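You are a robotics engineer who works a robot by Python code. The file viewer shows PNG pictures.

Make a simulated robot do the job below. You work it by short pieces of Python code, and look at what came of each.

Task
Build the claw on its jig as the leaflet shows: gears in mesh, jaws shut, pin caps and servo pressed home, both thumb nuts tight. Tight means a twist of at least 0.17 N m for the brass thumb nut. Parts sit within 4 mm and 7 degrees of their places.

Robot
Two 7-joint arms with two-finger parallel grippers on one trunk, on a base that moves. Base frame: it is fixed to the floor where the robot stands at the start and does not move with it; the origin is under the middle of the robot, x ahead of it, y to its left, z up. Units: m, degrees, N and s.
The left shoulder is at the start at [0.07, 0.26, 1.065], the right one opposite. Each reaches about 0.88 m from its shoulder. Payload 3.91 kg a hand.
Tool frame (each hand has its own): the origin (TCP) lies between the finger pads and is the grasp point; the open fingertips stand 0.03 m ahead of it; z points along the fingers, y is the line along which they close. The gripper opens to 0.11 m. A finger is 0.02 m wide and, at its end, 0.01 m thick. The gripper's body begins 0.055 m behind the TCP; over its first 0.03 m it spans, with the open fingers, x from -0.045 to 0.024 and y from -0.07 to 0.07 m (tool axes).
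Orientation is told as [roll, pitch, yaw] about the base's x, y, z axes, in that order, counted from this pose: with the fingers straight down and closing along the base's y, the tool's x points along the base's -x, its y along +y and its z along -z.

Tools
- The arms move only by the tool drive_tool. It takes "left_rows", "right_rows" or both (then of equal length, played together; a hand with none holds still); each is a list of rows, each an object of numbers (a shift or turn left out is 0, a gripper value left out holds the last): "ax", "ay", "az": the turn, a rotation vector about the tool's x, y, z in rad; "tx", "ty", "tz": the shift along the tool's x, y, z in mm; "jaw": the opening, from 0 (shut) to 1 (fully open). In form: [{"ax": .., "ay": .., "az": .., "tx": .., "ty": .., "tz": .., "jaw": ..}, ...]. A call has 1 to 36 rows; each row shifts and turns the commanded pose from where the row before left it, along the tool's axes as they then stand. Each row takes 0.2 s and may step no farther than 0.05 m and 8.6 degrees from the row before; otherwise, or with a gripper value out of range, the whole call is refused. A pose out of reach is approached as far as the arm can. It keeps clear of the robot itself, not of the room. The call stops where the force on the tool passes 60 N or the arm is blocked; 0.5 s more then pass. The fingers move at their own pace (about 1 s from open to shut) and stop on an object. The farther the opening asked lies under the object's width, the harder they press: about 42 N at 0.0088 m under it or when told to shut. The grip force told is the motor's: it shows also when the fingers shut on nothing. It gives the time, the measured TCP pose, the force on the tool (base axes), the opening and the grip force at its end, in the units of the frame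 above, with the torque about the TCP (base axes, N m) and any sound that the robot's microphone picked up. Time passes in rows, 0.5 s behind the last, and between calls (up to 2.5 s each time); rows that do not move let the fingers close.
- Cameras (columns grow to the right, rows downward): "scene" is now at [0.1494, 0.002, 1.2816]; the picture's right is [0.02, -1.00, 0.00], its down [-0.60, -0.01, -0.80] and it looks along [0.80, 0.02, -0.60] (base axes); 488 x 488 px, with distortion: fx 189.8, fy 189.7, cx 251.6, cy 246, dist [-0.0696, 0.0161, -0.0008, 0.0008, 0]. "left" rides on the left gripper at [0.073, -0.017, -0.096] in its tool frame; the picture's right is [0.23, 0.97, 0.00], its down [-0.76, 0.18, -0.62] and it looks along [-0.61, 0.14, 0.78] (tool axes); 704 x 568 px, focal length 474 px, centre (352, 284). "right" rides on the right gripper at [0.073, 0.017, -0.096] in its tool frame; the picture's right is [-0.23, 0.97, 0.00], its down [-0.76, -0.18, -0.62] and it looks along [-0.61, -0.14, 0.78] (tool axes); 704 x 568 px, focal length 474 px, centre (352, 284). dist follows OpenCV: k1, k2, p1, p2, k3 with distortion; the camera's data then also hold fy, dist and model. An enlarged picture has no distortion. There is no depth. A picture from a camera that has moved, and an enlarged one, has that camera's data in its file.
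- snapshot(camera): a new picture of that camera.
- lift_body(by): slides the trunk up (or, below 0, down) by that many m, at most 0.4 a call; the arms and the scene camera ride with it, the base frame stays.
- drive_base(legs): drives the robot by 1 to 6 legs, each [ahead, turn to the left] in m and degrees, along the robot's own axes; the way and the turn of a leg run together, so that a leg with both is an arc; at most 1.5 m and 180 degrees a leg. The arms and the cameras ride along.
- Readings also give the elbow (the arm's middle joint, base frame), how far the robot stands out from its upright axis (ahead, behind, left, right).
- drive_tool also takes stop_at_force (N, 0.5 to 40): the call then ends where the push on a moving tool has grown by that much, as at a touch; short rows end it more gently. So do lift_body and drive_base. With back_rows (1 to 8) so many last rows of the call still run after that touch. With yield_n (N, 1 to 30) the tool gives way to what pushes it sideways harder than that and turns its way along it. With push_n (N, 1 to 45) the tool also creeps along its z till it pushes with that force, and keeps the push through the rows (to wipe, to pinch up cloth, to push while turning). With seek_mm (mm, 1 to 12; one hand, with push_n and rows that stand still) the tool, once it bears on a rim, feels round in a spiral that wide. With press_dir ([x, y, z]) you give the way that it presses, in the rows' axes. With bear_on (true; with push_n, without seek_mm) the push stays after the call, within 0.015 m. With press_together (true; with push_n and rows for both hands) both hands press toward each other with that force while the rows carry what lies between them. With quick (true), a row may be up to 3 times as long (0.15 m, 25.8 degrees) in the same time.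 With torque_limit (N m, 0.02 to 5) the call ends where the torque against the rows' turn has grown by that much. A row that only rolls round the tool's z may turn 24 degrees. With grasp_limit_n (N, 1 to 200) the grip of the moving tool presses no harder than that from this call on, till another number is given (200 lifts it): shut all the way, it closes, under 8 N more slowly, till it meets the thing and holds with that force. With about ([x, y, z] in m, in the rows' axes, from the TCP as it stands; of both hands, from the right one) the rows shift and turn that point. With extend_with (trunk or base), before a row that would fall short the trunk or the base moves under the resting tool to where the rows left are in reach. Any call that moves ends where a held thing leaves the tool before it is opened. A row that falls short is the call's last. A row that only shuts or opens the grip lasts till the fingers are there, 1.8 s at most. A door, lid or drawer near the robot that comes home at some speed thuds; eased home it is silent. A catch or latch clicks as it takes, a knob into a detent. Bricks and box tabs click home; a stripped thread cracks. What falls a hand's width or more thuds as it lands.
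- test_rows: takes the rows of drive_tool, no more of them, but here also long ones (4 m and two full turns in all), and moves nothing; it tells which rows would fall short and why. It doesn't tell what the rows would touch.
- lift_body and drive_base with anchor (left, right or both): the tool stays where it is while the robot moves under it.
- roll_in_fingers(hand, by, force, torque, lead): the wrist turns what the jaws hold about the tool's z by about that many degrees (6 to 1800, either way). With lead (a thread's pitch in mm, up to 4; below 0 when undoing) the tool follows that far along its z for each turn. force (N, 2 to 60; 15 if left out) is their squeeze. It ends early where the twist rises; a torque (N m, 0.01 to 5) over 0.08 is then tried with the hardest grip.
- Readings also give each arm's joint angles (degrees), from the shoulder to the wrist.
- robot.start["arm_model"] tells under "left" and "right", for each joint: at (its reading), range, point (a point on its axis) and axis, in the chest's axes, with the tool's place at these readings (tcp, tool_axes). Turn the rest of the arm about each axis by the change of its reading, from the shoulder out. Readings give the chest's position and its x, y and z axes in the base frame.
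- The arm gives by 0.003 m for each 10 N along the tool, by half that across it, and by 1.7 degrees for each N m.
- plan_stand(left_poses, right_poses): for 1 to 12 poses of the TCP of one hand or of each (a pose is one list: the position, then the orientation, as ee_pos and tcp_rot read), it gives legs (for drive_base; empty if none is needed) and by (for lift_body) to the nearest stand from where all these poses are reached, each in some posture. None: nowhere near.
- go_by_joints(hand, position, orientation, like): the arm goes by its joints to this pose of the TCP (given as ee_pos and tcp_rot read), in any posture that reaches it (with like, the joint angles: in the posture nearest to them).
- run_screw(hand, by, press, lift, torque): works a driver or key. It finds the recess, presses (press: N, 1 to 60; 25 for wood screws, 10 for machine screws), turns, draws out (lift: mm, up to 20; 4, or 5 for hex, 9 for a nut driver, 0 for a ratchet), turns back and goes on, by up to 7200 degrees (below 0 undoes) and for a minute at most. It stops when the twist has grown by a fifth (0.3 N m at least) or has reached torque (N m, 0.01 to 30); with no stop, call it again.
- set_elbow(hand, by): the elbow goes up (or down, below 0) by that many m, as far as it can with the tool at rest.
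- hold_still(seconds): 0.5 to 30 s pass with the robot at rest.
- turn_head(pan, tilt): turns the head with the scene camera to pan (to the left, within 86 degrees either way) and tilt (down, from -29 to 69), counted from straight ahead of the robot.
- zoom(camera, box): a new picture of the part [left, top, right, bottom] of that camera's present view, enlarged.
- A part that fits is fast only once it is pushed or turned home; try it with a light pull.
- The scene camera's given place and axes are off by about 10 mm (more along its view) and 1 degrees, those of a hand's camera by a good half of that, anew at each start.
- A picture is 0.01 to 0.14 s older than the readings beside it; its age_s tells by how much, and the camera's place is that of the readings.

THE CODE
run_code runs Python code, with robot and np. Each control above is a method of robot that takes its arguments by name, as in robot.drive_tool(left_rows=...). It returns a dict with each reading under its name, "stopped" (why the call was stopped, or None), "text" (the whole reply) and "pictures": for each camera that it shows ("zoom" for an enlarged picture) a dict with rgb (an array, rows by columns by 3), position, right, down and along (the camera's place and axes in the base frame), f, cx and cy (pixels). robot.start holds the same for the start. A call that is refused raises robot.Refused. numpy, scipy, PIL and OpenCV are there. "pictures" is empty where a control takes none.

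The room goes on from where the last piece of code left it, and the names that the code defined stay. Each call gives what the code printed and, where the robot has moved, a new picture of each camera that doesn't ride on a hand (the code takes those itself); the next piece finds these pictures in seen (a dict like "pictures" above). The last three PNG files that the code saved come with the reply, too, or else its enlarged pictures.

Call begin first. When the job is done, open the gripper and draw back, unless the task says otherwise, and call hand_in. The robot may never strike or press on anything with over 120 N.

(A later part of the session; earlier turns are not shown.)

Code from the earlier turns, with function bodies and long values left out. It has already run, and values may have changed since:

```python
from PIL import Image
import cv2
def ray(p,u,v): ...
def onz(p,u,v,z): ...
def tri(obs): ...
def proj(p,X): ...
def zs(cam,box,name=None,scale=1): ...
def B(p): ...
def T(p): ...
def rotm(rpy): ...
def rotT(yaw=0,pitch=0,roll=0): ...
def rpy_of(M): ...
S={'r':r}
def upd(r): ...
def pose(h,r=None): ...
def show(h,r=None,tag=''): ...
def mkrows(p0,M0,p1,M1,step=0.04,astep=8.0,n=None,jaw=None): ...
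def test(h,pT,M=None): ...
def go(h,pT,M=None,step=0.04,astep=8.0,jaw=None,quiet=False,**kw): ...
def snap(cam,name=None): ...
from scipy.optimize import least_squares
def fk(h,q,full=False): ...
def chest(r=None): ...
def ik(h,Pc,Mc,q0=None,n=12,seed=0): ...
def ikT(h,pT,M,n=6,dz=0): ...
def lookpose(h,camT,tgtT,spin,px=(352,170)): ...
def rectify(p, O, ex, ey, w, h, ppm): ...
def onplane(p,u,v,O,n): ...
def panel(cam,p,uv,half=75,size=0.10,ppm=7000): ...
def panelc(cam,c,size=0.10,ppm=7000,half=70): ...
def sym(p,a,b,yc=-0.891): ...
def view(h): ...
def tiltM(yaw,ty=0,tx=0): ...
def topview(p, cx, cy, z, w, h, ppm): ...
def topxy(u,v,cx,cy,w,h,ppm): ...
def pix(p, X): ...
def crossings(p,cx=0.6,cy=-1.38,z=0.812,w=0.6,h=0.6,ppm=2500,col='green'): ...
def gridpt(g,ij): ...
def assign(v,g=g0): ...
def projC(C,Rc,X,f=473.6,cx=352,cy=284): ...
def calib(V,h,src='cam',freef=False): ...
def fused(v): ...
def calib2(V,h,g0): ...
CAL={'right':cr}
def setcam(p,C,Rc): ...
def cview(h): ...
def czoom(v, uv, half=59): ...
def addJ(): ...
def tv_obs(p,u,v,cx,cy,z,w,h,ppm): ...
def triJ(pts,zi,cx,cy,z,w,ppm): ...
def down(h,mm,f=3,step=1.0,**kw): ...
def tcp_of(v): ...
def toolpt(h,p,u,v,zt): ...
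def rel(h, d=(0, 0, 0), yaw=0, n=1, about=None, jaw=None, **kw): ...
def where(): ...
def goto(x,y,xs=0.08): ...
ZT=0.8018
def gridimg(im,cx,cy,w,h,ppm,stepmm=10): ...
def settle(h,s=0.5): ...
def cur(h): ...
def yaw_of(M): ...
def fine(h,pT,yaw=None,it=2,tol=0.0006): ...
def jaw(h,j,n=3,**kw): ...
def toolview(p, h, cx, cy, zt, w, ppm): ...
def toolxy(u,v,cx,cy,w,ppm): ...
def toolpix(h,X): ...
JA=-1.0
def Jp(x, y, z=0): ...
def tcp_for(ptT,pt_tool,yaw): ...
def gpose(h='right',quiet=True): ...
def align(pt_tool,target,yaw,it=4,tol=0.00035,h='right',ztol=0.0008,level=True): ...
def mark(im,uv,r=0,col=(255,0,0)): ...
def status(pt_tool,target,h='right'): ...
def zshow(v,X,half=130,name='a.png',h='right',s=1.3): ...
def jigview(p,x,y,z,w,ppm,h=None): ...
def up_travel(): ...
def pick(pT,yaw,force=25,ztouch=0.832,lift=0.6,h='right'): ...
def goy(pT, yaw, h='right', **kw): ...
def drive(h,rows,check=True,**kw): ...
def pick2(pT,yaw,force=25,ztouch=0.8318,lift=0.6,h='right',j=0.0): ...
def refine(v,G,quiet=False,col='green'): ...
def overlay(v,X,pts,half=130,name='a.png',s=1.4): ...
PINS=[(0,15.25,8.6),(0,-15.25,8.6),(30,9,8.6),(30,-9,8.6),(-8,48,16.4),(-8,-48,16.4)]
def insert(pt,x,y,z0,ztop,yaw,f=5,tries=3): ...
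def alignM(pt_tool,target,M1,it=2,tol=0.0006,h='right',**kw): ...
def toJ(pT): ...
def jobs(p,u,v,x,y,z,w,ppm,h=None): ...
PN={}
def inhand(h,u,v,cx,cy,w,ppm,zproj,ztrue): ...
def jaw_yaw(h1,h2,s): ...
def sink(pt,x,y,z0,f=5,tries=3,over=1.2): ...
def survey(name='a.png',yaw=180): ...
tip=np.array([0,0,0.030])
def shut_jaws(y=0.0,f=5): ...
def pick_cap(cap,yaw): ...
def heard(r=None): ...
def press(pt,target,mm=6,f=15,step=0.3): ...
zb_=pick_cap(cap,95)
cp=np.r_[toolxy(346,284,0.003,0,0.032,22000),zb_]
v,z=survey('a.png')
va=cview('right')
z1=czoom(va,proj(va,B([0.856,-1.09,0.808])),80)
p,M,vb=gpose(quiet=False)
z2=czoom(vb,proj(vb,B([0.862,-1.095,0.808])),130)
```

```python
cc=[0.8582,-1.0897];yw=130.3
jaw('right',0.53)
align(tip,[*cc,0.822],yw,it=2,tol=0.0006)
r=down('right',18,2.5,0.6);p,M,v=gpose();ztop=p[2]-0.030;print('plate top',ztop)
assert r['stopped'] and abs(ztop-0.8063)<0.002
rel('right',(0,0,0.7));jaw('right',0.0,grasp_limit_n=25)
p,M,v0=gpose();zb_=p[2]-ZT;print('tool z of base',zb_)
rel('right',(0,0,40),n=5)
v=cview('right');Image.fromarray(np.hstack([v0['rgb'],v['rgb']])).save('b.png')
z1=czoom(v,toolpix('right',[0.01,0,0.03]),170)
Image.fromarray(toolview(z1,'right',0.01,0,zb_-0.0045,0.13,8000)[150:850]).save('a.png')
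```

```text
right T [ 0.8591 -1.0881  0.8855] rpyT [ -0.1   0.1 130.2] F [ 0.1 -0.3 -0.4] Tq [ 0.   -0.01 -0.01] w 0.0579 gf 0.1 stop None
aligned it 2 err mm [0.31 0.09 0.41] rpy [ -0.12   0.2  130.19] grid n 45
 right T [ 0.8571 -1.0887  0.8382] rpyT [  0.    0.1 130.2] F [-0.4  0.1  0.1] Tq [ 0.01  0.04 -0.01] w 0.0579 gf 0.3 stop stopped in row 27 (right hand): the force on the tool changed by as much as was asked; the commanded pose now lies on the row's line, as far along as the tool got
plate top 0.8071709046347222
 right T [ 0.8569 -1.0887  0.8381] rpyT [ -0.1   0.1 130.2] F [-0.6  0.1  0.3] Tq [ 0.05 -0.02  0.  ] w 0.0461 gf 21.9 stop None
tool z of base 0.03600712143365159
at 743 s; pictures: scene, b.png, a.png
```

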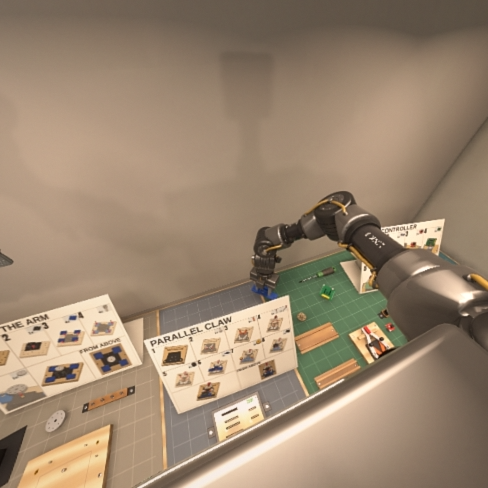

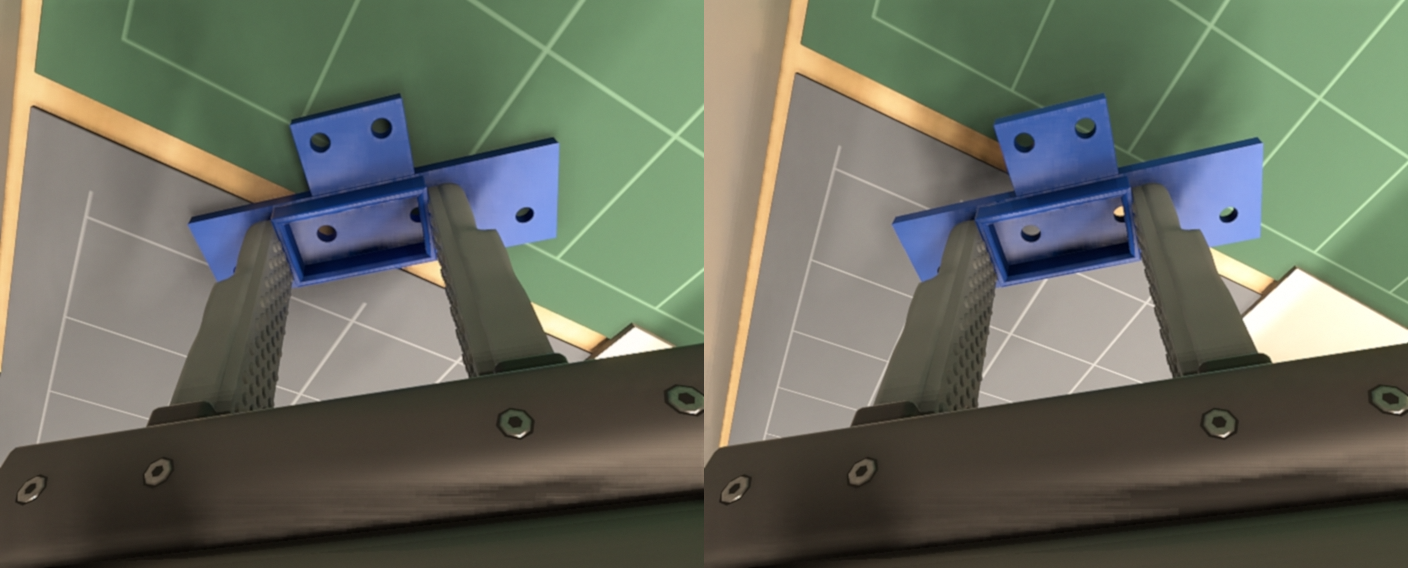

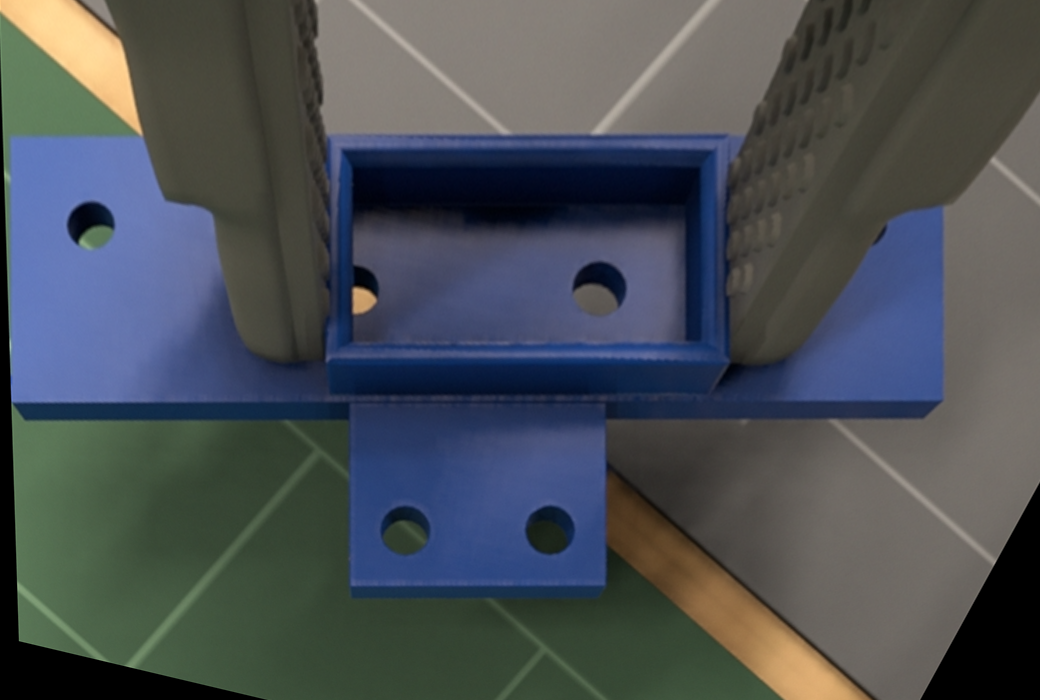

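```python
obs=[((91.5,225),(-8,-48)),((599.5,288.5),(0,15.25)),((405.5,530.5),(30,-9)),((549.5,530),(30,9))]
A=np.array([inhand('right',u,v_+150,0.01,0,0.13,8000,zb_-0.0045,zb_-0.005)[:2]*1000 for (u,v_),_ in obs]);Bj=np.array([[x,-y] for _,(x,y) in obs],float)
def f(x): c,s=np.cos(x[2]),np.sin(x[2]);return (Bj@np.array([[c,s],[-s,c]])+x[:2]-A).ravel()
o=least_squares(f,[0,0,0]);print(o.x[:2],np.degrees(o.x[2]),np.round(o.fun,2))
co=np.r_[o.x[:2]/1000,zb_];cyaw=JA+180+np.degrees(o.x[2])
go('right',[0.85,-1.11,1.0],rotT(130),step=0.025);go('right',[0.83,-1.15,1.20],rotT(130));go('right',[0.79,-1.20,1.26],rotT(130))
goto(0.13,-0.89)
upd(robot.lift_body(by=1.32-chest()[0][2]));upd(robot.turn_head(pan=-35,tilt=45))
go('right',[0.46,-1.38,1.02],rotT(cyaw));go('right',tcp_for(Jp(0,0,45),co,cyaw),rotT(cyaw))
align(co,Jp(0,0,28),cyaw,it=2,tol=0.0008)
v=align(co,Jp(0,0,18.2),cyaw,it=6,tol=0.0003)
z1=overlay(v,[0.01,0,0.03],PINS,half=170)
```

```text
[0.1744 5.4039] -0.07438830900507389 [ 0.04 -0.01  0.05 -0.01 -0.06  0.04 -0.02 -0.02]
 right T [ 0.8508 -1.1109  1.0005] rpyT [  0.1  -0.2 130.3] F [ 0.9 -0.6 -0.3] Tq [0. 0. 0.] w 0.0461 gf 22.2 stop None
 right T [ 0.8297 -1.1502  1.1992] rpyT [ -0.2   0.  129.8] F [-0.1 -0.4 -0.5] Tq [-0.01 -0.    0.02] w 0.0461 gf 22.6 stop None
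 right T [ 0.7893 -1.1995  1.2594] rpyT [  0.   -0.1 130.3] F [ 0.4  0.1 -0.4] Tq [-0.02  0.01  0.  ] w 0.0461 gf 22.6 stop None
at [ 0.134 -0.888 -0.135] chest z 1.3784
 right T [ 0.4603 -1.3798  1.0197] rpyT [  0.2  -0.4 179. ] F [ 0.7 -0.7 -0.3] Tq [0.01 0.03 0.02] w 0.0461 gf 22.5 stop None
 right T [ 0.4298 -1.3859  0.9012] rpyT [ -0.2   0.  178.9] F [-1.4 -0.6 -0.9] Tq [0.02 0.01 0.03] w 0.0461 gf 22.2 stop None
aligned it 1 err mm [ 0.48 -0.14 -0.49] rpy [ -0.22  -0.08 178.93] grid n 117
aligned it 6 err mm [ 0.01 -0.49  0.38] rpy [ -0.22  -0.1  178.94] grid n 117
at 772 s; pictures: scene, a.png
```

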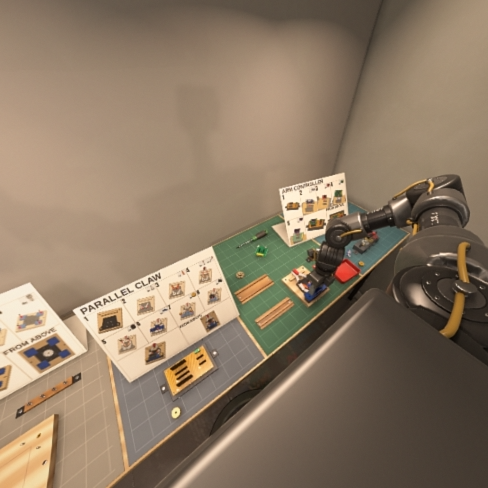

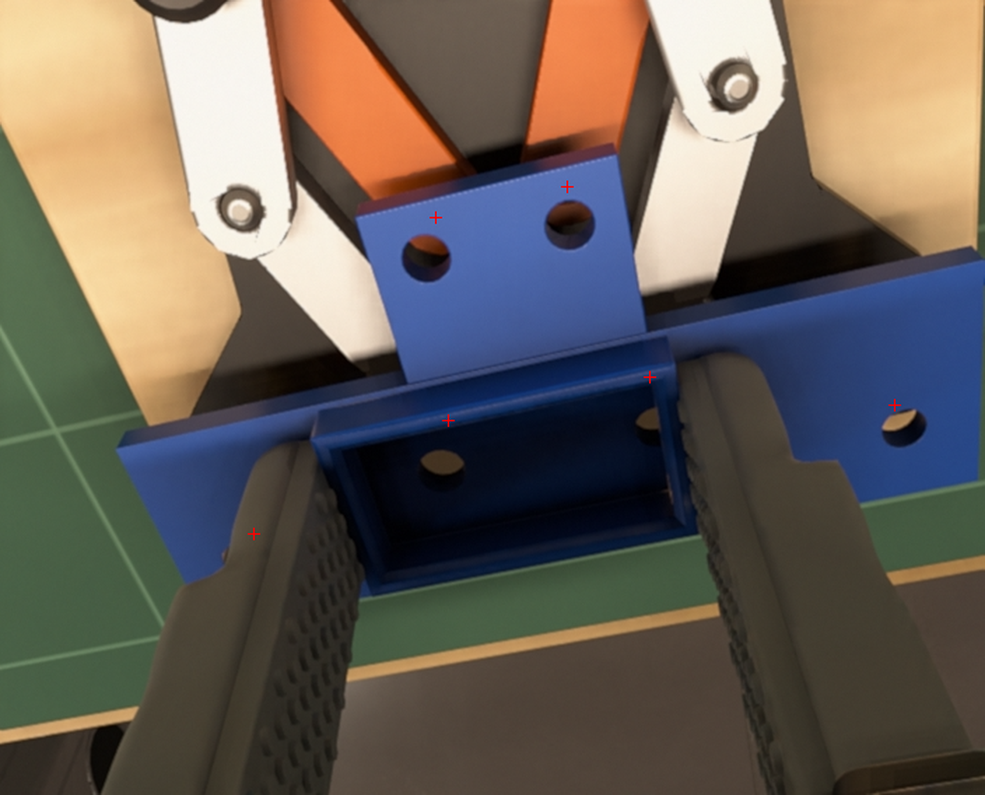

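```python
ok,v=sink(co,0,0,6.9,f=5,tries=3);print(heard())
z1=overlay(v,[0.01,0,0.03],PINS,half=170)
```

```text
right T [ 0.434  -1.3869  0.8637] rpyT [  0.   -0.1 179. ] F [-0.5  0.2  2.6] Tq [-0.14 -0.   -0.03] w 0.0461 gf 21.8 stop None
left to go [ 0.15 -0.35 -0.24]
[]
at 777 s; pictures: scene, a.png
```

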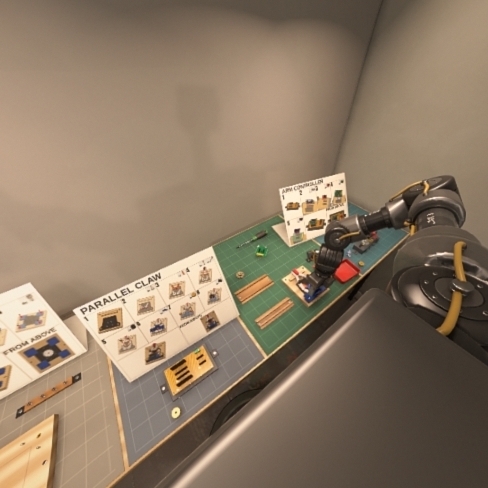

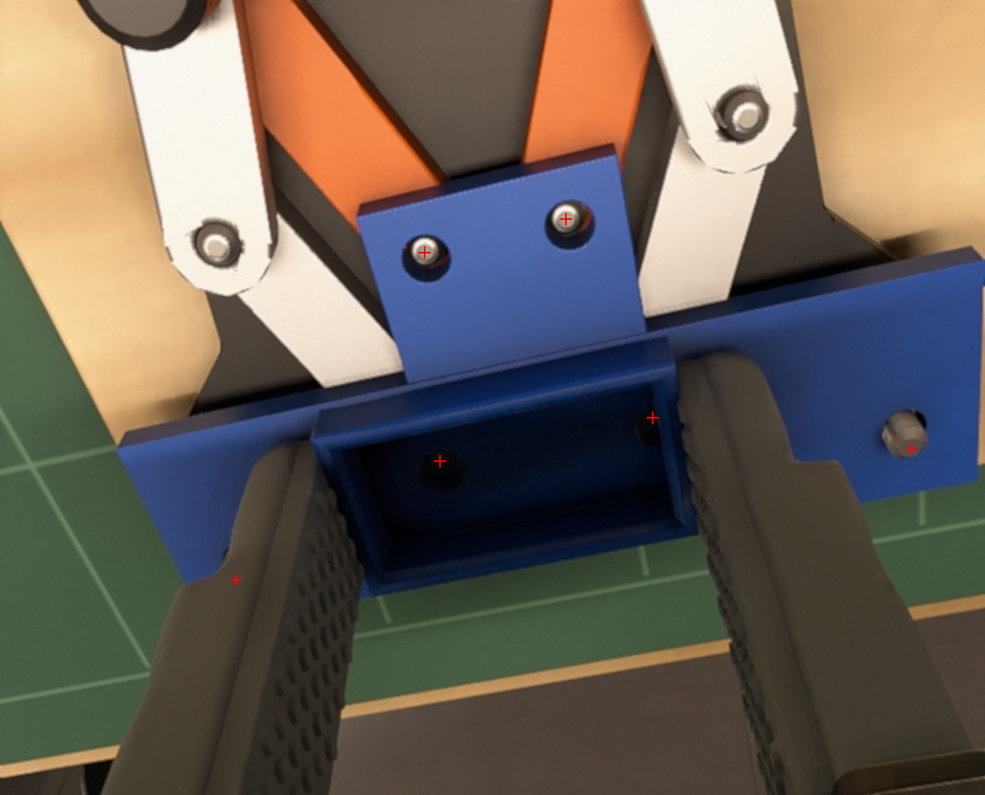

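```python
rel('right',(0,0,0.5));jaw('right',0.50);rel('right',(0,0,30),n=5)
go('right',Jp(0,0,100),rotT(JA+180),jaw=1.0);settle('right')
p,M,vA=gpose();zA=czoom(vA,proj(vA,B(Jp(5,0,12))),140)
Image.fromarray(jigview(zA,10,0,12,130,8,70)).save('a.png')
print(test('right',[0.425,-1.70,0.90],rotT(90)))
go('right',[0.43,-1.55,0.97],rotT(120),jaw=0.45)
go('right',[0.425,-1.70,0.91],rotT(90));settle('right');print(S['r']['right_joint angles'],T(S['r']['right_elbow']))
p,M,vB=gpose(quiet=False);Image.fromarray(vB['rgb']).save('b.png')
```

```text
right T [ 0.434  -1.3875  0.8632] rpyT [ -0.3   0.  178.8] F [0.2 0.5 1.7] Tq [-0.02  0.02 -0.01] w 0.0554 gf 0.1 stop None
 right T [ 0.4313 -1.3912  0.9215] rpyT [  0.1  -0.1 178.9] F [ 0.1 -0.6  0.4] Tq [ 0.04 -0.03  0.  ] w 0.1099 gf 0.0 stop None
every row is in reach
 right T [ 0.43   -1.5493  0.9695] rpyT [ -0.3   0.  119.9] F [ 0.2 -0.2  0.6] Tq [0.01 0.03 0.02] w 0.0497 gf 0.0 stop None
 right T [ 0.4257 -1.7016  0.9114] rpyT [ 0.2 -0.1 90. ] F [ 0.3  0.4 -1.2] Tq [ 0.01  0.   -0.03] w 0.0497 gf 0.1 stop None
[76.0, 76.7, -119.8, 43.4, -55.1, 27.4, -23.8] [ 0.3044 -1.5116  1.2738]
grid n 35 shift mm [-0.04  0.17  0.14] rot [ 0.01 -0.01  0.02] res mm 0.024
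at 786 s; pictures: scene, a.png, b.png
```

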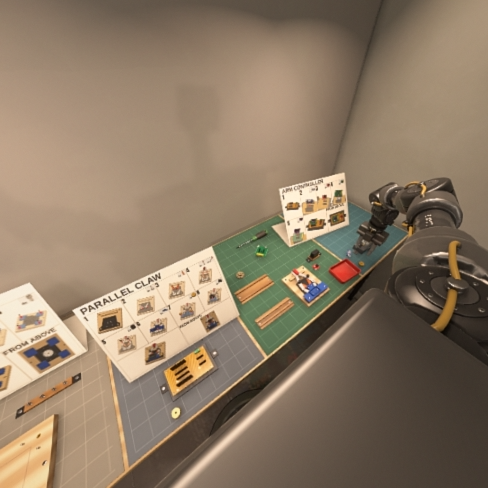

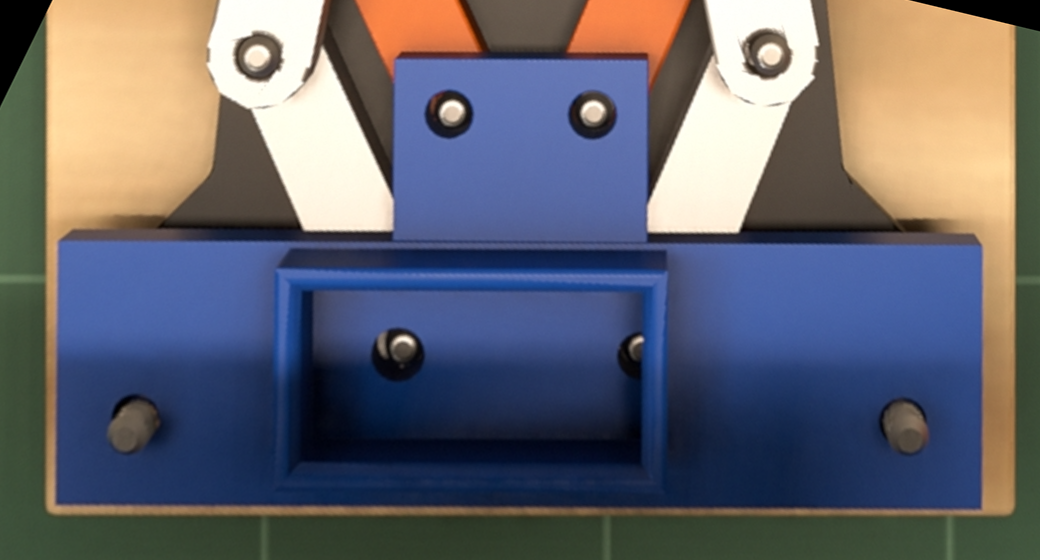

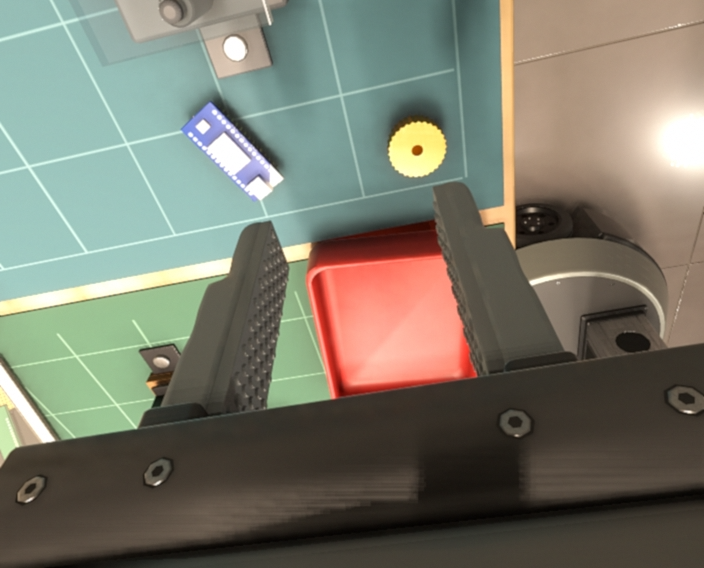

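```python
vB=cview('right');n2=T(onz(vB,417,150,0.811));print(n2,'tray',T(onz(vB,440,232,0.82)))
zB=czoom(vB,(417,150),50)
go('right',[n2[0],n2[1]+0.004,0.865],rotT(90),jaw=0.36);settle('right')
vC=cview('right');zC=czoom(vC,proj(vC,B(n2)),60)
Image.fromarray(np.hstack([topview(z_,n2[0],n2[1],0.811,0.036,0.036,16000) for z_ in (zB,zC)])).save('a.png');Image.fromarray(vC['rgb']).save('b.png')
```

```text
[ 0.3982 -1.6938  0.811 ] tray [ 0.3941 -1.655   0.82  ]
 right T [ 0.3985 -1.6891  0.8652] rpyT [-0.3  0.4 89.8] F [ 0.4 -1.   0. ] Tq [-0.01  0.02  0.03] w 0.0397 gf 0.1 stop None
at 788 s; pictures: scene, a.png, b.png
```

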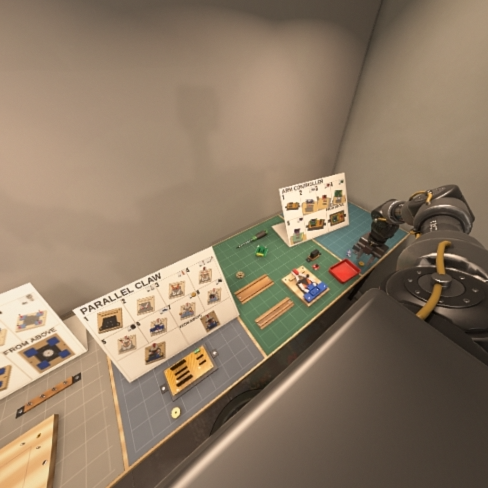

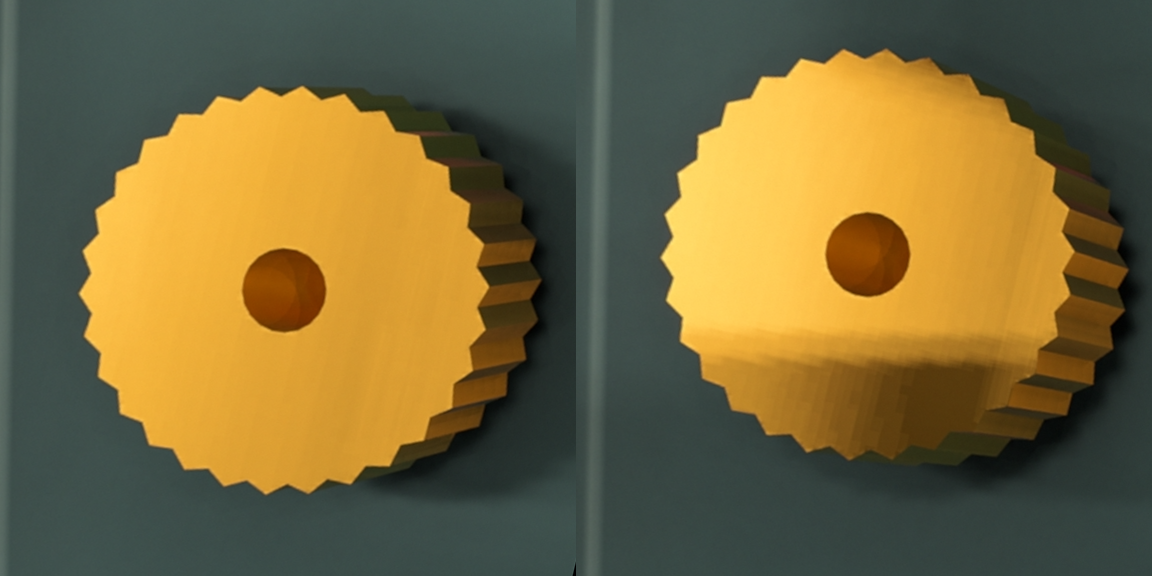

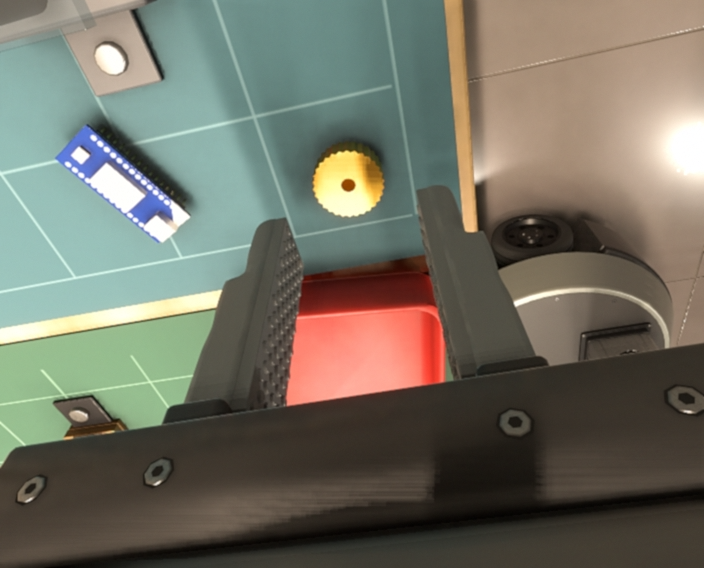

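```python
HN=0.0095
def find_disc(z,zt,r=0.0026,cx=0.0,cy=0.0,w=0.03,ppm=15000,name=None):
    im=toolview(z,'right',cx,cy,zt,w,ppm);g=cv2.GaussianBlur(im.astype(np.float32).mean(2),(0,0),1.2);rr=r*ppm;k=int(rr+8)
    yy,xx=np.mgrid[-k:k+1,-k:k+1];d=np.hypot(xx,yy);ker=((d>rr+1)&(d<rr+5))/((d>rr+1)&(d<rr+5)).sum()-((d>rr-5)&(d<rr-1))/((d>rr-5)&(d<rr-1)).sum()
    s=cv2.filter2D(g,-1,ker.astype(np.float32));s[:k]=0;s[-k:]=0;s[:,:k]=0;s[:,-k:]=0
    v_,u_=np.unravel_index(np.argmax(s),s.shape)
    if name: im=np.ascontiguousarray(im);mark(im,(u_,v_),rr,(0,0,255));Image.fromarray(im).save(name)
    return toolxy(u_,v_,cx,cy,w,ppm),s.max()
def pick_nut(n,yaw):
    fine('right',[n[0],n[1],ZT+HN+0.030+0.004],yaw)
    for i in range(3):
        v=cview('right');zt=T(v['Pf'])[2]-(ZT+HN);z=czoom(v,toolpix('right',[0,0,zt]),60);xy,s=find_disc(z,zt,name='b.png');print('nut in tool',xy*1000,s)
        if np.linalg.norm(xy)<0.0006: break
        drive('right',[dict(tx=float(xy[0]*1000),ty=float(xy[1]*1000)),{},{}])
    r=down('right',16,2.5,0.6);p,M=cur('right');print('touch',p)
    assert r['stopped'] and abs(p[2]-0.8318)<0.002
    rel('right',(0,0,3.0),n=2);jaw('right',0.0,grasp_limit_n=25);p,M=cur('right');zb=p[2]-ZT;print('base',zb)
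    rel('right',(0,0,60),n=6)
    v=cview('right');z=czoom(v,toolpix('right',[0,0,zb-HN]),65);xy,s=find_disc(z,zb-HN,w=0.036,ppm=18000,name='a.png');print('in hand',xy*1000,s)
    return np.r_[xy,zb]
n2=topxy(292,254,n2[0],n2[1],0.036,0.036,16000)
nt=pick_nut(n2,90)
```

```text
fine [ 0.4006 -1.6944  0.8442] [-0.22 -0.25 89.91]
nut in tool [-0.4667  0.5333] 56.05203
nut in tool [-0.7333  0.2667] 56.136574
nut in tool [ 0.2    -0.9333] 64.794426
 right T [ 0.4005 -1.6941  0.8309] rpyT [-0.1 -0.2 89.9] F [-0.5 -0.1  0.3] Tq [-0.02 -0.02  0.03] w 0.0397 gf 0.0 stop stopped in row 23 (right hand): the force on the tool changed by as much as was asked; the commanded pose now lies on the row's line, as far along as the tool got
touch [ 0.4001 -1.6935  0.8311]
 right T [ 0.4008 -1.6941  0.835 ] rpyT [-0.2 -0.2 89.9] F [-0.3  0.1 -1. ] Tq [0.04 0.01 0.  ] w 0.0237 gf 23.0 stop None
base 0.03350821781803315
in hand [ 0.3889 -0.3333] 73.004486
at 801 s; pictures: scene, b.png, a.png
```

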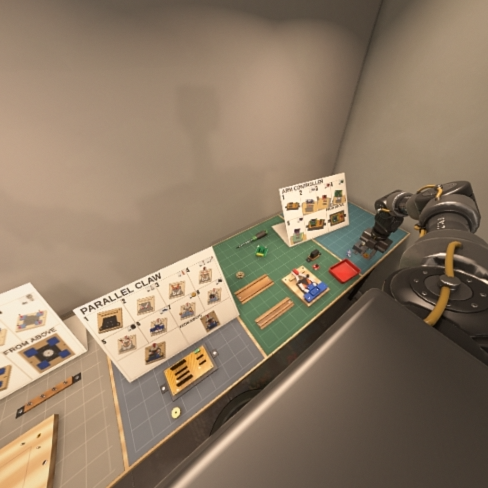

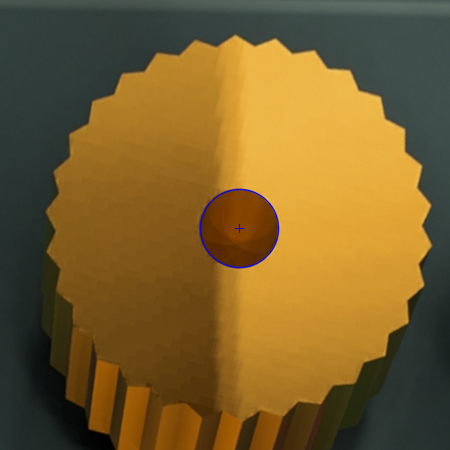

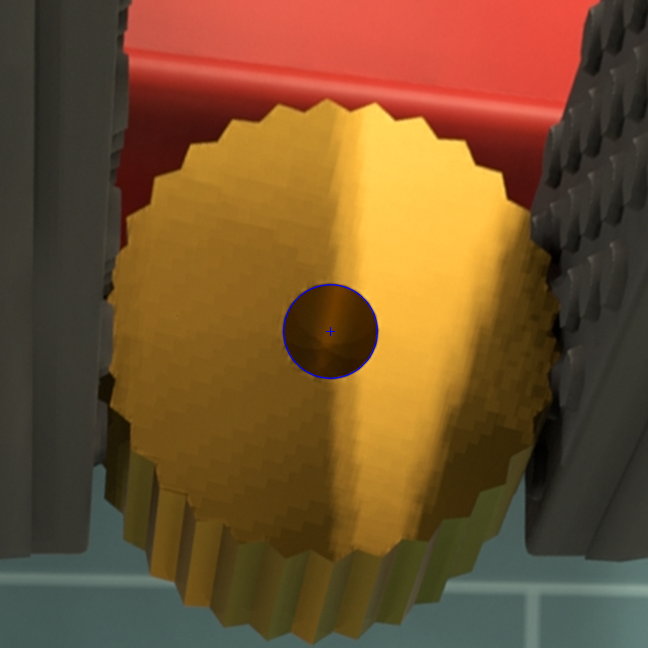

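```python
go('right',[0.41,-1.55,0.95],rotT(150))
goy(tcp_for(Jp(-8,-48,50),nt,265),265);print(S['r']['right_joint angles'])
align(nt,Jp(-8,-48,26),265,it=1,tol=0.001)
v=align(nt,Jp(-8,-48,18),265,it=6,tol=0.0003)
r=down('right',8,3,0.4);print(heard())
v=status(nt,Jp(-8,-48,12));z1=overlay(v,[0.005,0,0.03],PINS,half=120)
```

```text
right T [ 0.4098 -1.5515  0.9508] rpyT [ -0.2   0.  150. ] F [-0.3 -0.   0.5] Tq [-0.01  0.03 -0.02] w 0.0237 gf 23.2 stop None
 right T [ 0.4241 -1.4388  0.9064] rpyT [  0.1   0.  -94.6] F [ 0.5 -0.5 -1.4] Tq [-0.02 -0.01 -0.02] w 0.0237 gf 23.4 stop None
[68.5, 86.9, -101.2, 112.2, -59.6, -12.9, -153.5]
aligned it 1 err mm [ 0.59 -0.36  0.87] rpy [  0.13   0.07 -94.83] grid n 92
aligned it 6 err mm [ 0.72  0.24 -0.43] rpy [  0.1    0.03 -94.9 ] grid n 90
 right T [ 0.4256 -1.4404  0.8718] rpyT [  0.    0.  -94.8] F [ 0.3  0.3 -0.1] Tq [-0.01 -0.04 -0.01] w 0.0237 gf 23.1 stop stopped in row 8 (right hand): the force on the tool changed by as much as was asked; the commanded pose now lies on the row's line, as far along as the tool got
[]
point - target mm [ 0.16 -0.19  4.53] rpy [  0.08   0.03 -94.86]
at 815 s; pictures: scene, a.png
```

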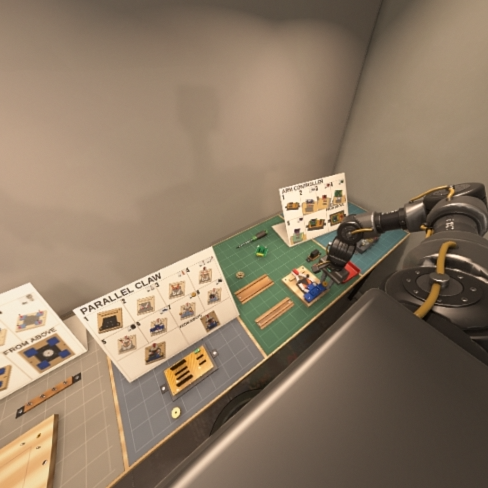

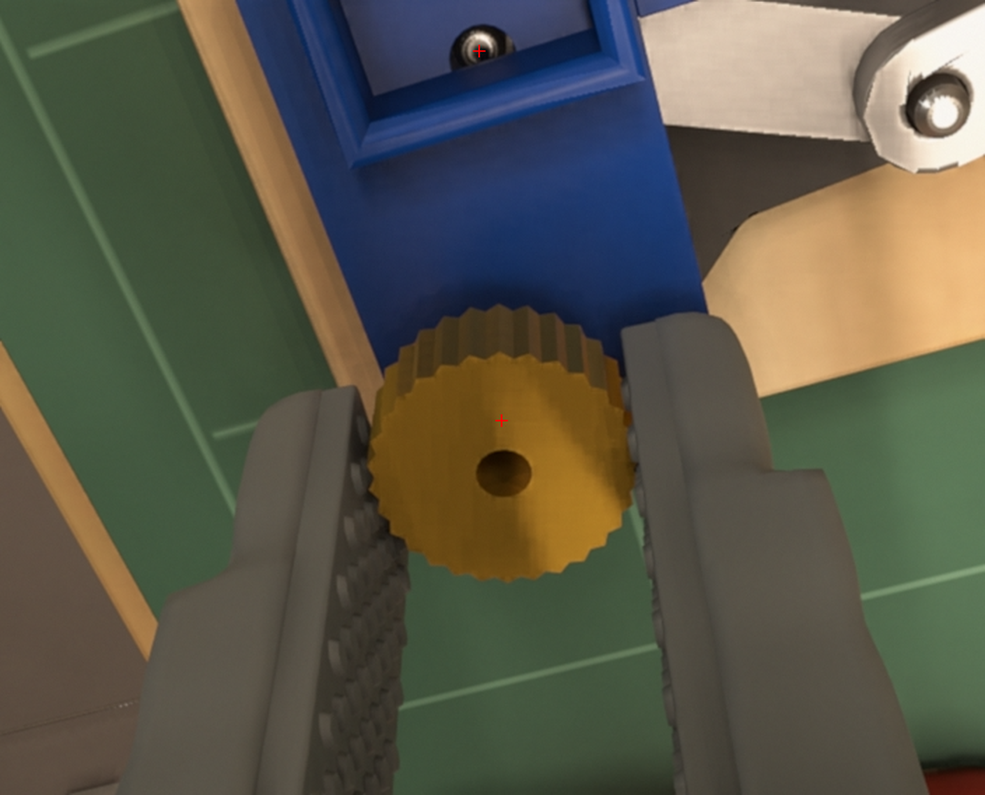

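```python
def turn(deg,step=6,push=4,tl=0.15,about=None,**kw):
    n=int(np.ceil(abs(deg)/step));rows=[dict(az=float(np.radians(deg/n)))]*n
    if push: kw['push_n']=push
    if about is not None: kw['about']=[float(a) for a in about]
    r=upd(robot.drive_tool(right_rows=rows,torque_limit=tl,**kw));show('right');print(heard(r),'j7',r['right_joint angles'][6]);return r
for k in range(3):
    r=turn(90,about=[nt[0],nt[1],0]);v=status(nt,Jp(-8,-48,12))
    if r['stopped']: break
print(r['text'][-500:])
z1=overlay(v,[0.005,0,0.03],PINS,half=120)
```

```text
right T [ 0.4246 -1.4404  0.872 ] rpyT [ -0.1   0.3 175.3] F [-0.5  0.2  3.1] Tq [-0.01  0.01  0.02] w 0.0237 gf 22.6 stop None
[] j7 -66.1
point - target mm [0.29 0.7  4.49] rpy [ -0.11   0.33 175.78]
 right T [ 0.4245 -1.4398  0.872 ] rpyT [ 0.4  0.  85.1] F [-0.8 -1.2  3.9] Tq [-0.04  0.03  0.04] w 0.0237 gf 22.9 stop None
[] j7 24.3
point - target mm [0.15 0.37 4.5 ] rpy [ 0.31  0.02 85.64]
 right T [ 0.4245 -1.4405  0.8705] rpyT [ 0.   0.  -4.9] F [-0.2 -0.6  4. ] Tq [0.03 0.03 0.02] w 0.0236 gf 22.1 stop None
[] j7 113.7
point - target mm [ 0.44 -0.59  3.11] rpy [-0.03 -0.14 -4.74]

right_width: 0.0236
right_finger_force: 22.1
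right_joint angles: [48.1, 84.0, -85.5, 107.7, -55.0, -14.6, 113.7]
right_elbow: [1.2425, -0.914, 1.2738]
right joints allow a turn about the tool's z of: [60.0, -280.0]
trunk travel left (down, up): [-0.827, 0.113]
robot x, y, heading: [0.7136, -0.5483, 44.3]
stands out: [0.523, 0.284, 0.567, 0.699]
chest position: [0.7137, -0.5454, 1.3165]
chest axes: [[0.7173, 0.6967, 0.0], [-0.6967, 0.7173, 0.0], [-0.0001, 0.0, 1.0]]
head pan, tilt: [-35.0, 44.9]
at 825 s; pictures: scene, a.png
```

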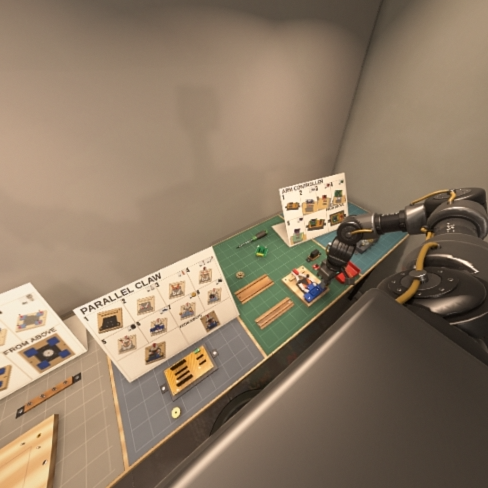

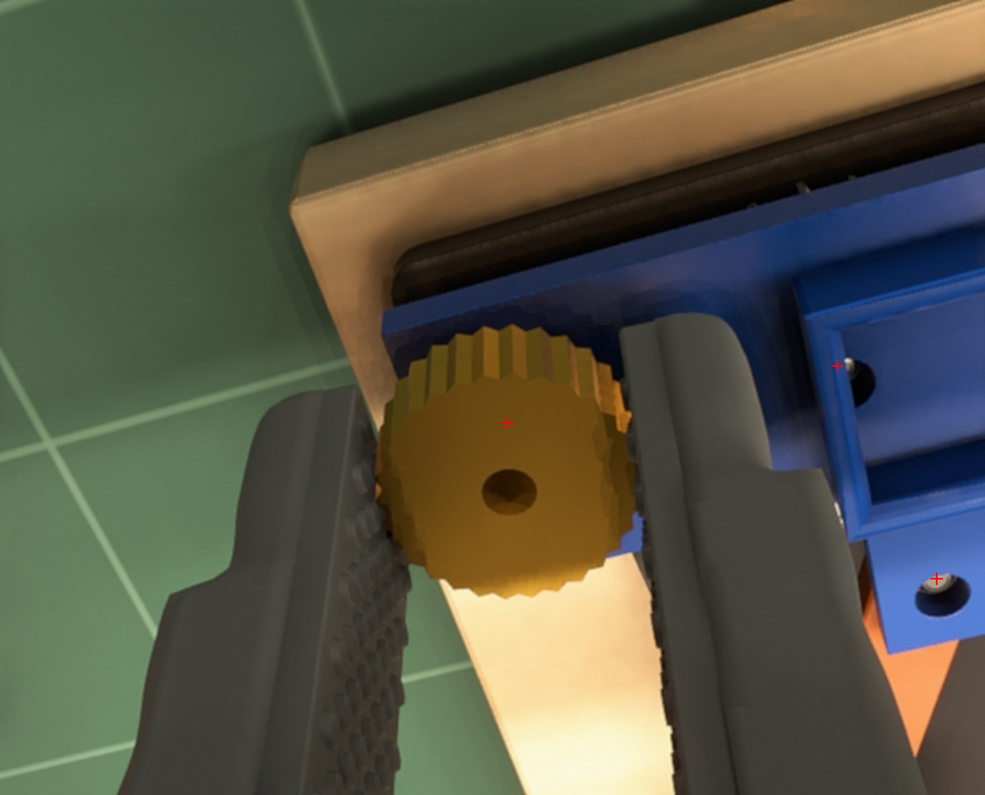

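```python
z1=czoom(v,toolpix('right',[0,0,0.026]),60)
im=np.ascontiguousarray(jigview(z1,-8,-48,26,36,22));mark(im,(396,396),12.75*22,(0,0,255));Image.fromarray(im).save('a.png')
xy,s=find_disc(z1,nt[2]-HN,w=0.036,ppm=18000,name='b.png');print(xy*1000);print(toJ(T(v['position'])))
```

```text
[-1.7778 -0.2778]
[-85.0135 -26.3167 149.9828]
at 825 s; pictures: a.png, b.png
```

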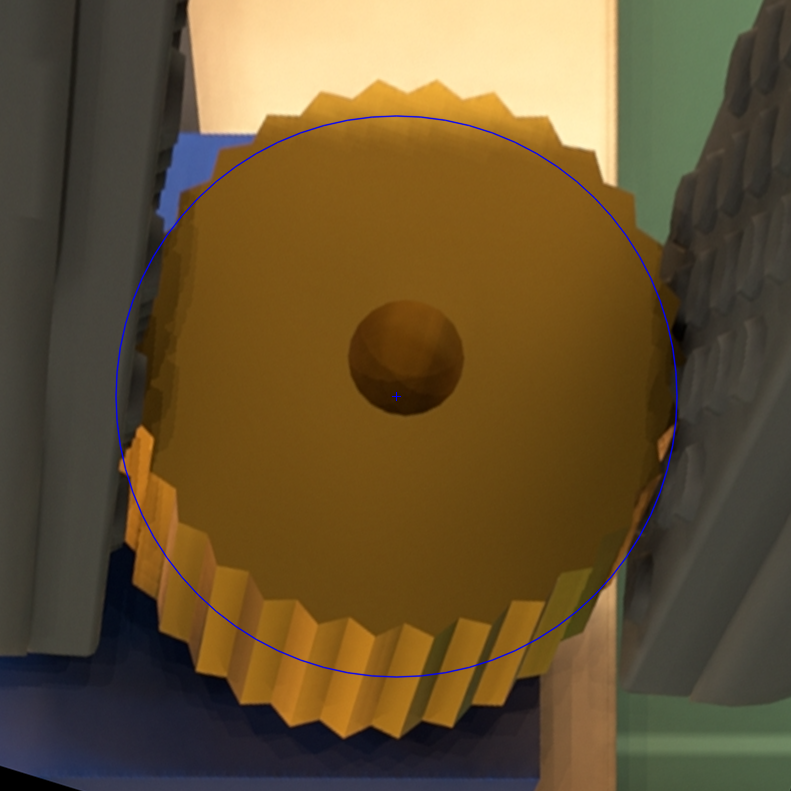

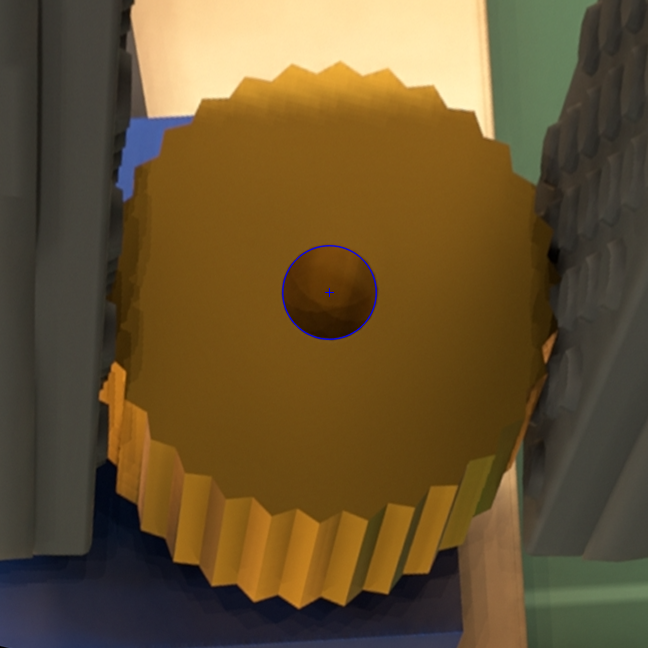

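```python
for k in range(4):
    rel('right',(0,0,0.8),n=2);upd(robot.hold_still(seconds=1.0));r=S['r']
    v=status(nt,Jp(-8,-48,12));z1=czoom(v,toolpix('right',[0,0,0.026]),60);xy,s=find_disc(z1,nt[2]-HN,w=0.036,ppm=18000,name='b.png');print('F',T(r['right_mean force']),'nut',xy*1000,heard())
    if r['right_mean force'][2]<-2.5: break
```

```text
point - target mm [ 0.44 -0.59  3.1 ] rpy [-0.07 -0.14 -4.96]
F [-0.2878 -0.7531  3.53  ] nut [-1.7778 -0.2778] []
point - target mm [ 0.43 -0.58  3.1 ] rpy [-0.02 -0.2  -4.86]
F [ 1.8472 -1.8585  0.94  ] nut [-1.7778 -0.2778] []
point - target mm [ 0.44 -0.59  3.1 ] rpy [ 0.01 -0.14 -4.79]
F [ 0.387   0.7402 -2.32  ] nut [-1.7778 -0.2778] []
point - target mm [ 0.44 -0.6   3.09] rpy [ 0.01 -0.11 -4.78]
F [-0.9368  1.4312 -5.65  ] nut [-1.7778 -0.2778] []
at 831 s; pictures: scene, b.png
```

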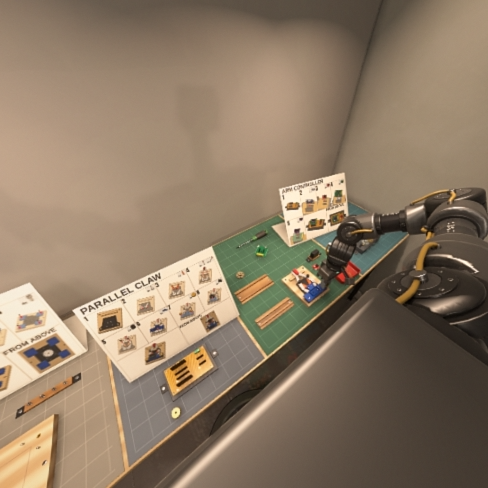

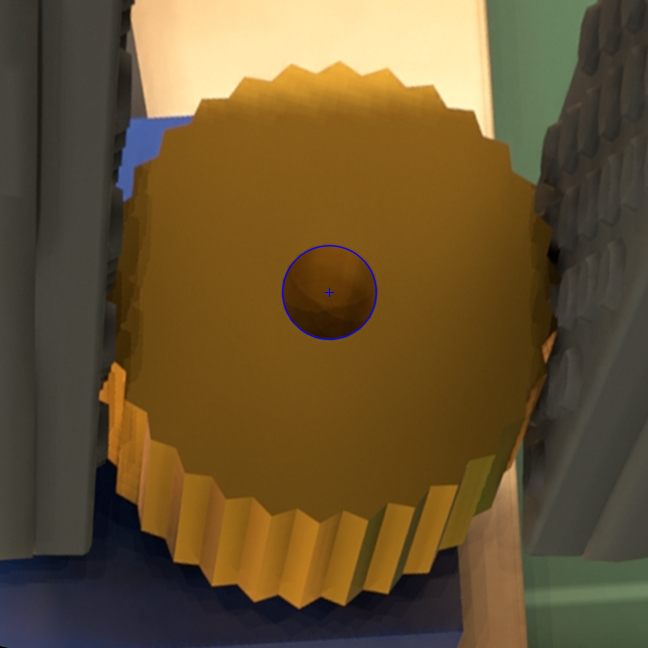

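```python
rel('right',(0,0,-1.6),n=2);show('right');jaw('right',0.30);print(heard())
rel('right',(0,0,22),n=4);jaw('right',0.5)
p,M,vA=gpose(quiet=False);zA=czoom(vA,proj(vA,B(Jp(-8,-48,22))),60)
goy(T(pose('right')[0]),175);settle('right')
p,M,vB=gpose(quiet=False);zB=czoom(vB,proj(vB,B(Jp(-8,-48,22))),60)
goy(T(pose('right')[0]),265);settle('right')
p,M,vC=gpose(quiet=False);zC=czoom(vC,proj(vC,B(Jp(-8,-48,22))),60)
ims=[np.ascontiguousarray(jigview(z_,-8,-48,26,38,13)) for z_ in (zA,zB,zC)]
for im in ims: mark(im,(247,247),12.75*13,(0,0,255))
Image.fromarray(np.hstack(ims)).save('a.png')
```

```text
right T [ 0.4245 -1.4405  0.8705] rpyT [-0.1 -0.2 -4.8] F [ 1.  -2.7  1. ] Tq [ 0.06  0.02 -0.01] w 0.0235 gf 22.3 stop None
 right T [ 0.4238 -1.4383  0.8704] rpyT [-0.1 -0.2 -4.8] F [-0.   0.1  0.4] Tq [-0.02 -0.02 -0.01] w 0.0326 gf 0.0 stop None
[]
 right T [ 0.4257 -1.4389  0.892 ] rpyT [ 0.  -0.2 -4.8] F [ 0.   0.  -0.8] Tq [-0.03 -0.01  0.  ] w 0.0547 gf 0.0 stop None
grid n 100 shift mm [-0.28 -0.01  0.96] rot [-0.02  0.05 -0.  ] res mm 0.012
 right T [ 0.4239 -1.4396  0.8926] rpyT [  0.2  -0.1 174.9] F [-0.4  1.1  0.7] Tq [-0.01  0.01  0.01] w 0.0547 gf 0.1 stop None
grid n 92 shift mm [-0.25  0.49  0.76] rot [ 0.03  0.02 -0.05] res mm 0.008
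 right T [ 0.4236 -1.44    0.8922] rpyT [ -0.2   0.  -94.7] F [ 0.3  0.  -0.3] Tq [-0.01  0.01  0.01] w 0.0547 gf 0.2 stop None
grid n 107 shift mm [-0.31  1.07  0.35] rot [0.   0.05 0.04] res mm 0.013
at 845 s; pictures: scene, a.png
```

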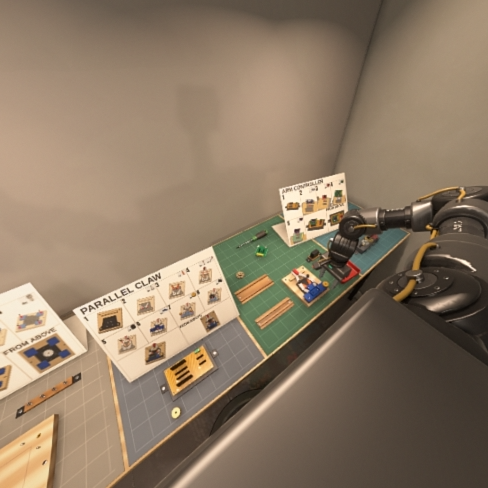

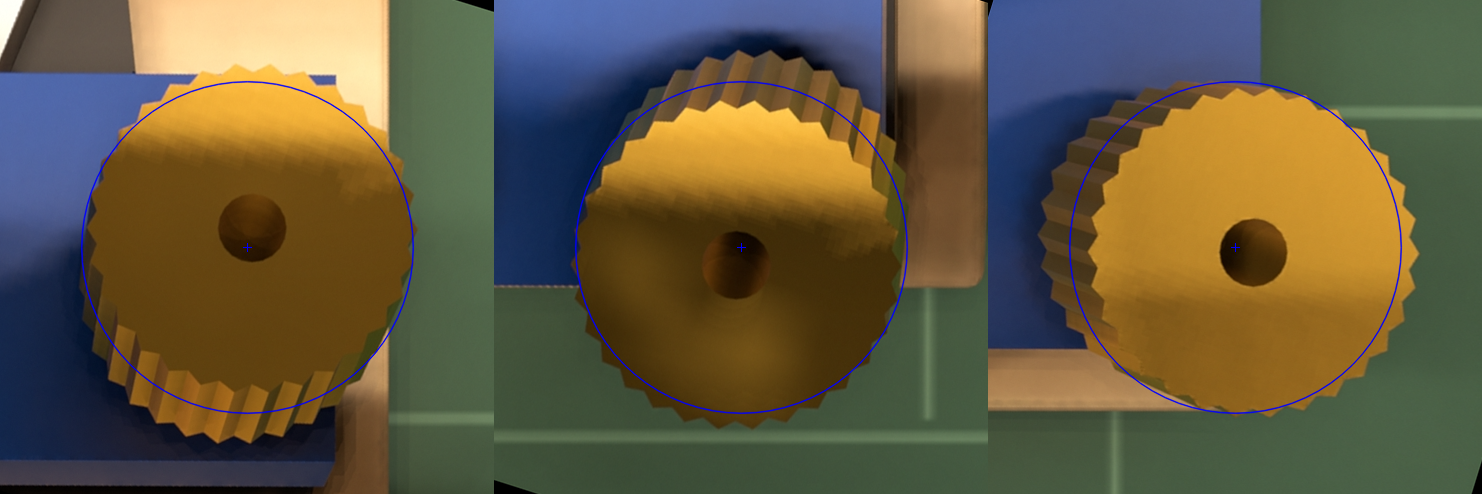

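```python
def tj(l,*a):
    X,e=tri([jobs(p,u,v_,*a) for p,u,v_ in l]);return np.round(toJ(T(X)),2),np.round(np.array(e)*1000,2)
a=(-8,-48,26,38,13)
print('top',tj([(zA,252,228),(zB,736-494,265),(zC,1253-988,252)],*a))
for z_,uv,n in [(zA,(234,442),'near rim bottom A'),(zB,(754-494,50),'far rim bottom B'),(zC,(1041-988,222),'left rim bottom C')]:
    o,d=ray(*jobs(z_,*uv,*a));o=toJ(T(o));d=toJ(T(o*0+B(Jp(0,0,0))+d*0.001))
    ts=np.linspace(100,220,12001);Pp=o+ts[:,None]*d;rr=np.hypot(Pp[:,0]+8,Pp[:,1]+48);i=np.argmin(np.abs(rr-12.45)+(ts>175)*9);print(n,Pp[i])
```

```text
top (array([ -7.97, -47.99,  28.63]), array([0.02, 0.03, 0.02]))
near rim bottom A [-20.4506 -47.8837  19.9709]
far rim bottom B [  4.4482 -48.0811  19.5957]
left rim bottom C [ -6.8945 -35.5973  20.0649]
at 845 s; pictures: none, as the robot has not moved
```

```python
rel('right',(0,0,50),n=3);jaw('right',1.0)
goy(Jp(-30,-48,120),10)
Ml=rotT(5,-42)
pl_=Jp(-8,-48,18)-T(Ml@np.array([0.035,0.0,0.095]))
print(pl_,test('right',pl_,Ml));print('cam',pl_+T(Ml@CAL['right']['p']),'tips',pl_+T(Ml@tip))
```

```text
right T [ 0.4243 -1.4398  0.941 ] rpyT [ -0.1   0.  -95. ] F [0.8 0.2 0.3] Tq [-0.    0.03 -0.01] w 0.11 gf 0.1 stop None
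 right T [ 0.4025 -1.4392  0.9421] rpyT [-0.1 -0.1  9.8] F [ 1.1 -0.3 -0.2] Tq [ 0.01 -0.03 -0.01] w 0.11 gf 0.0 stop None
[ 0.3869 -1.4425  0.9336] every row is in reach
cam [ 0.2594 -1.4368  0.9564] tips [ 0.4069 -1.4407  0.9113]
at 855 s; pictures: scene
```

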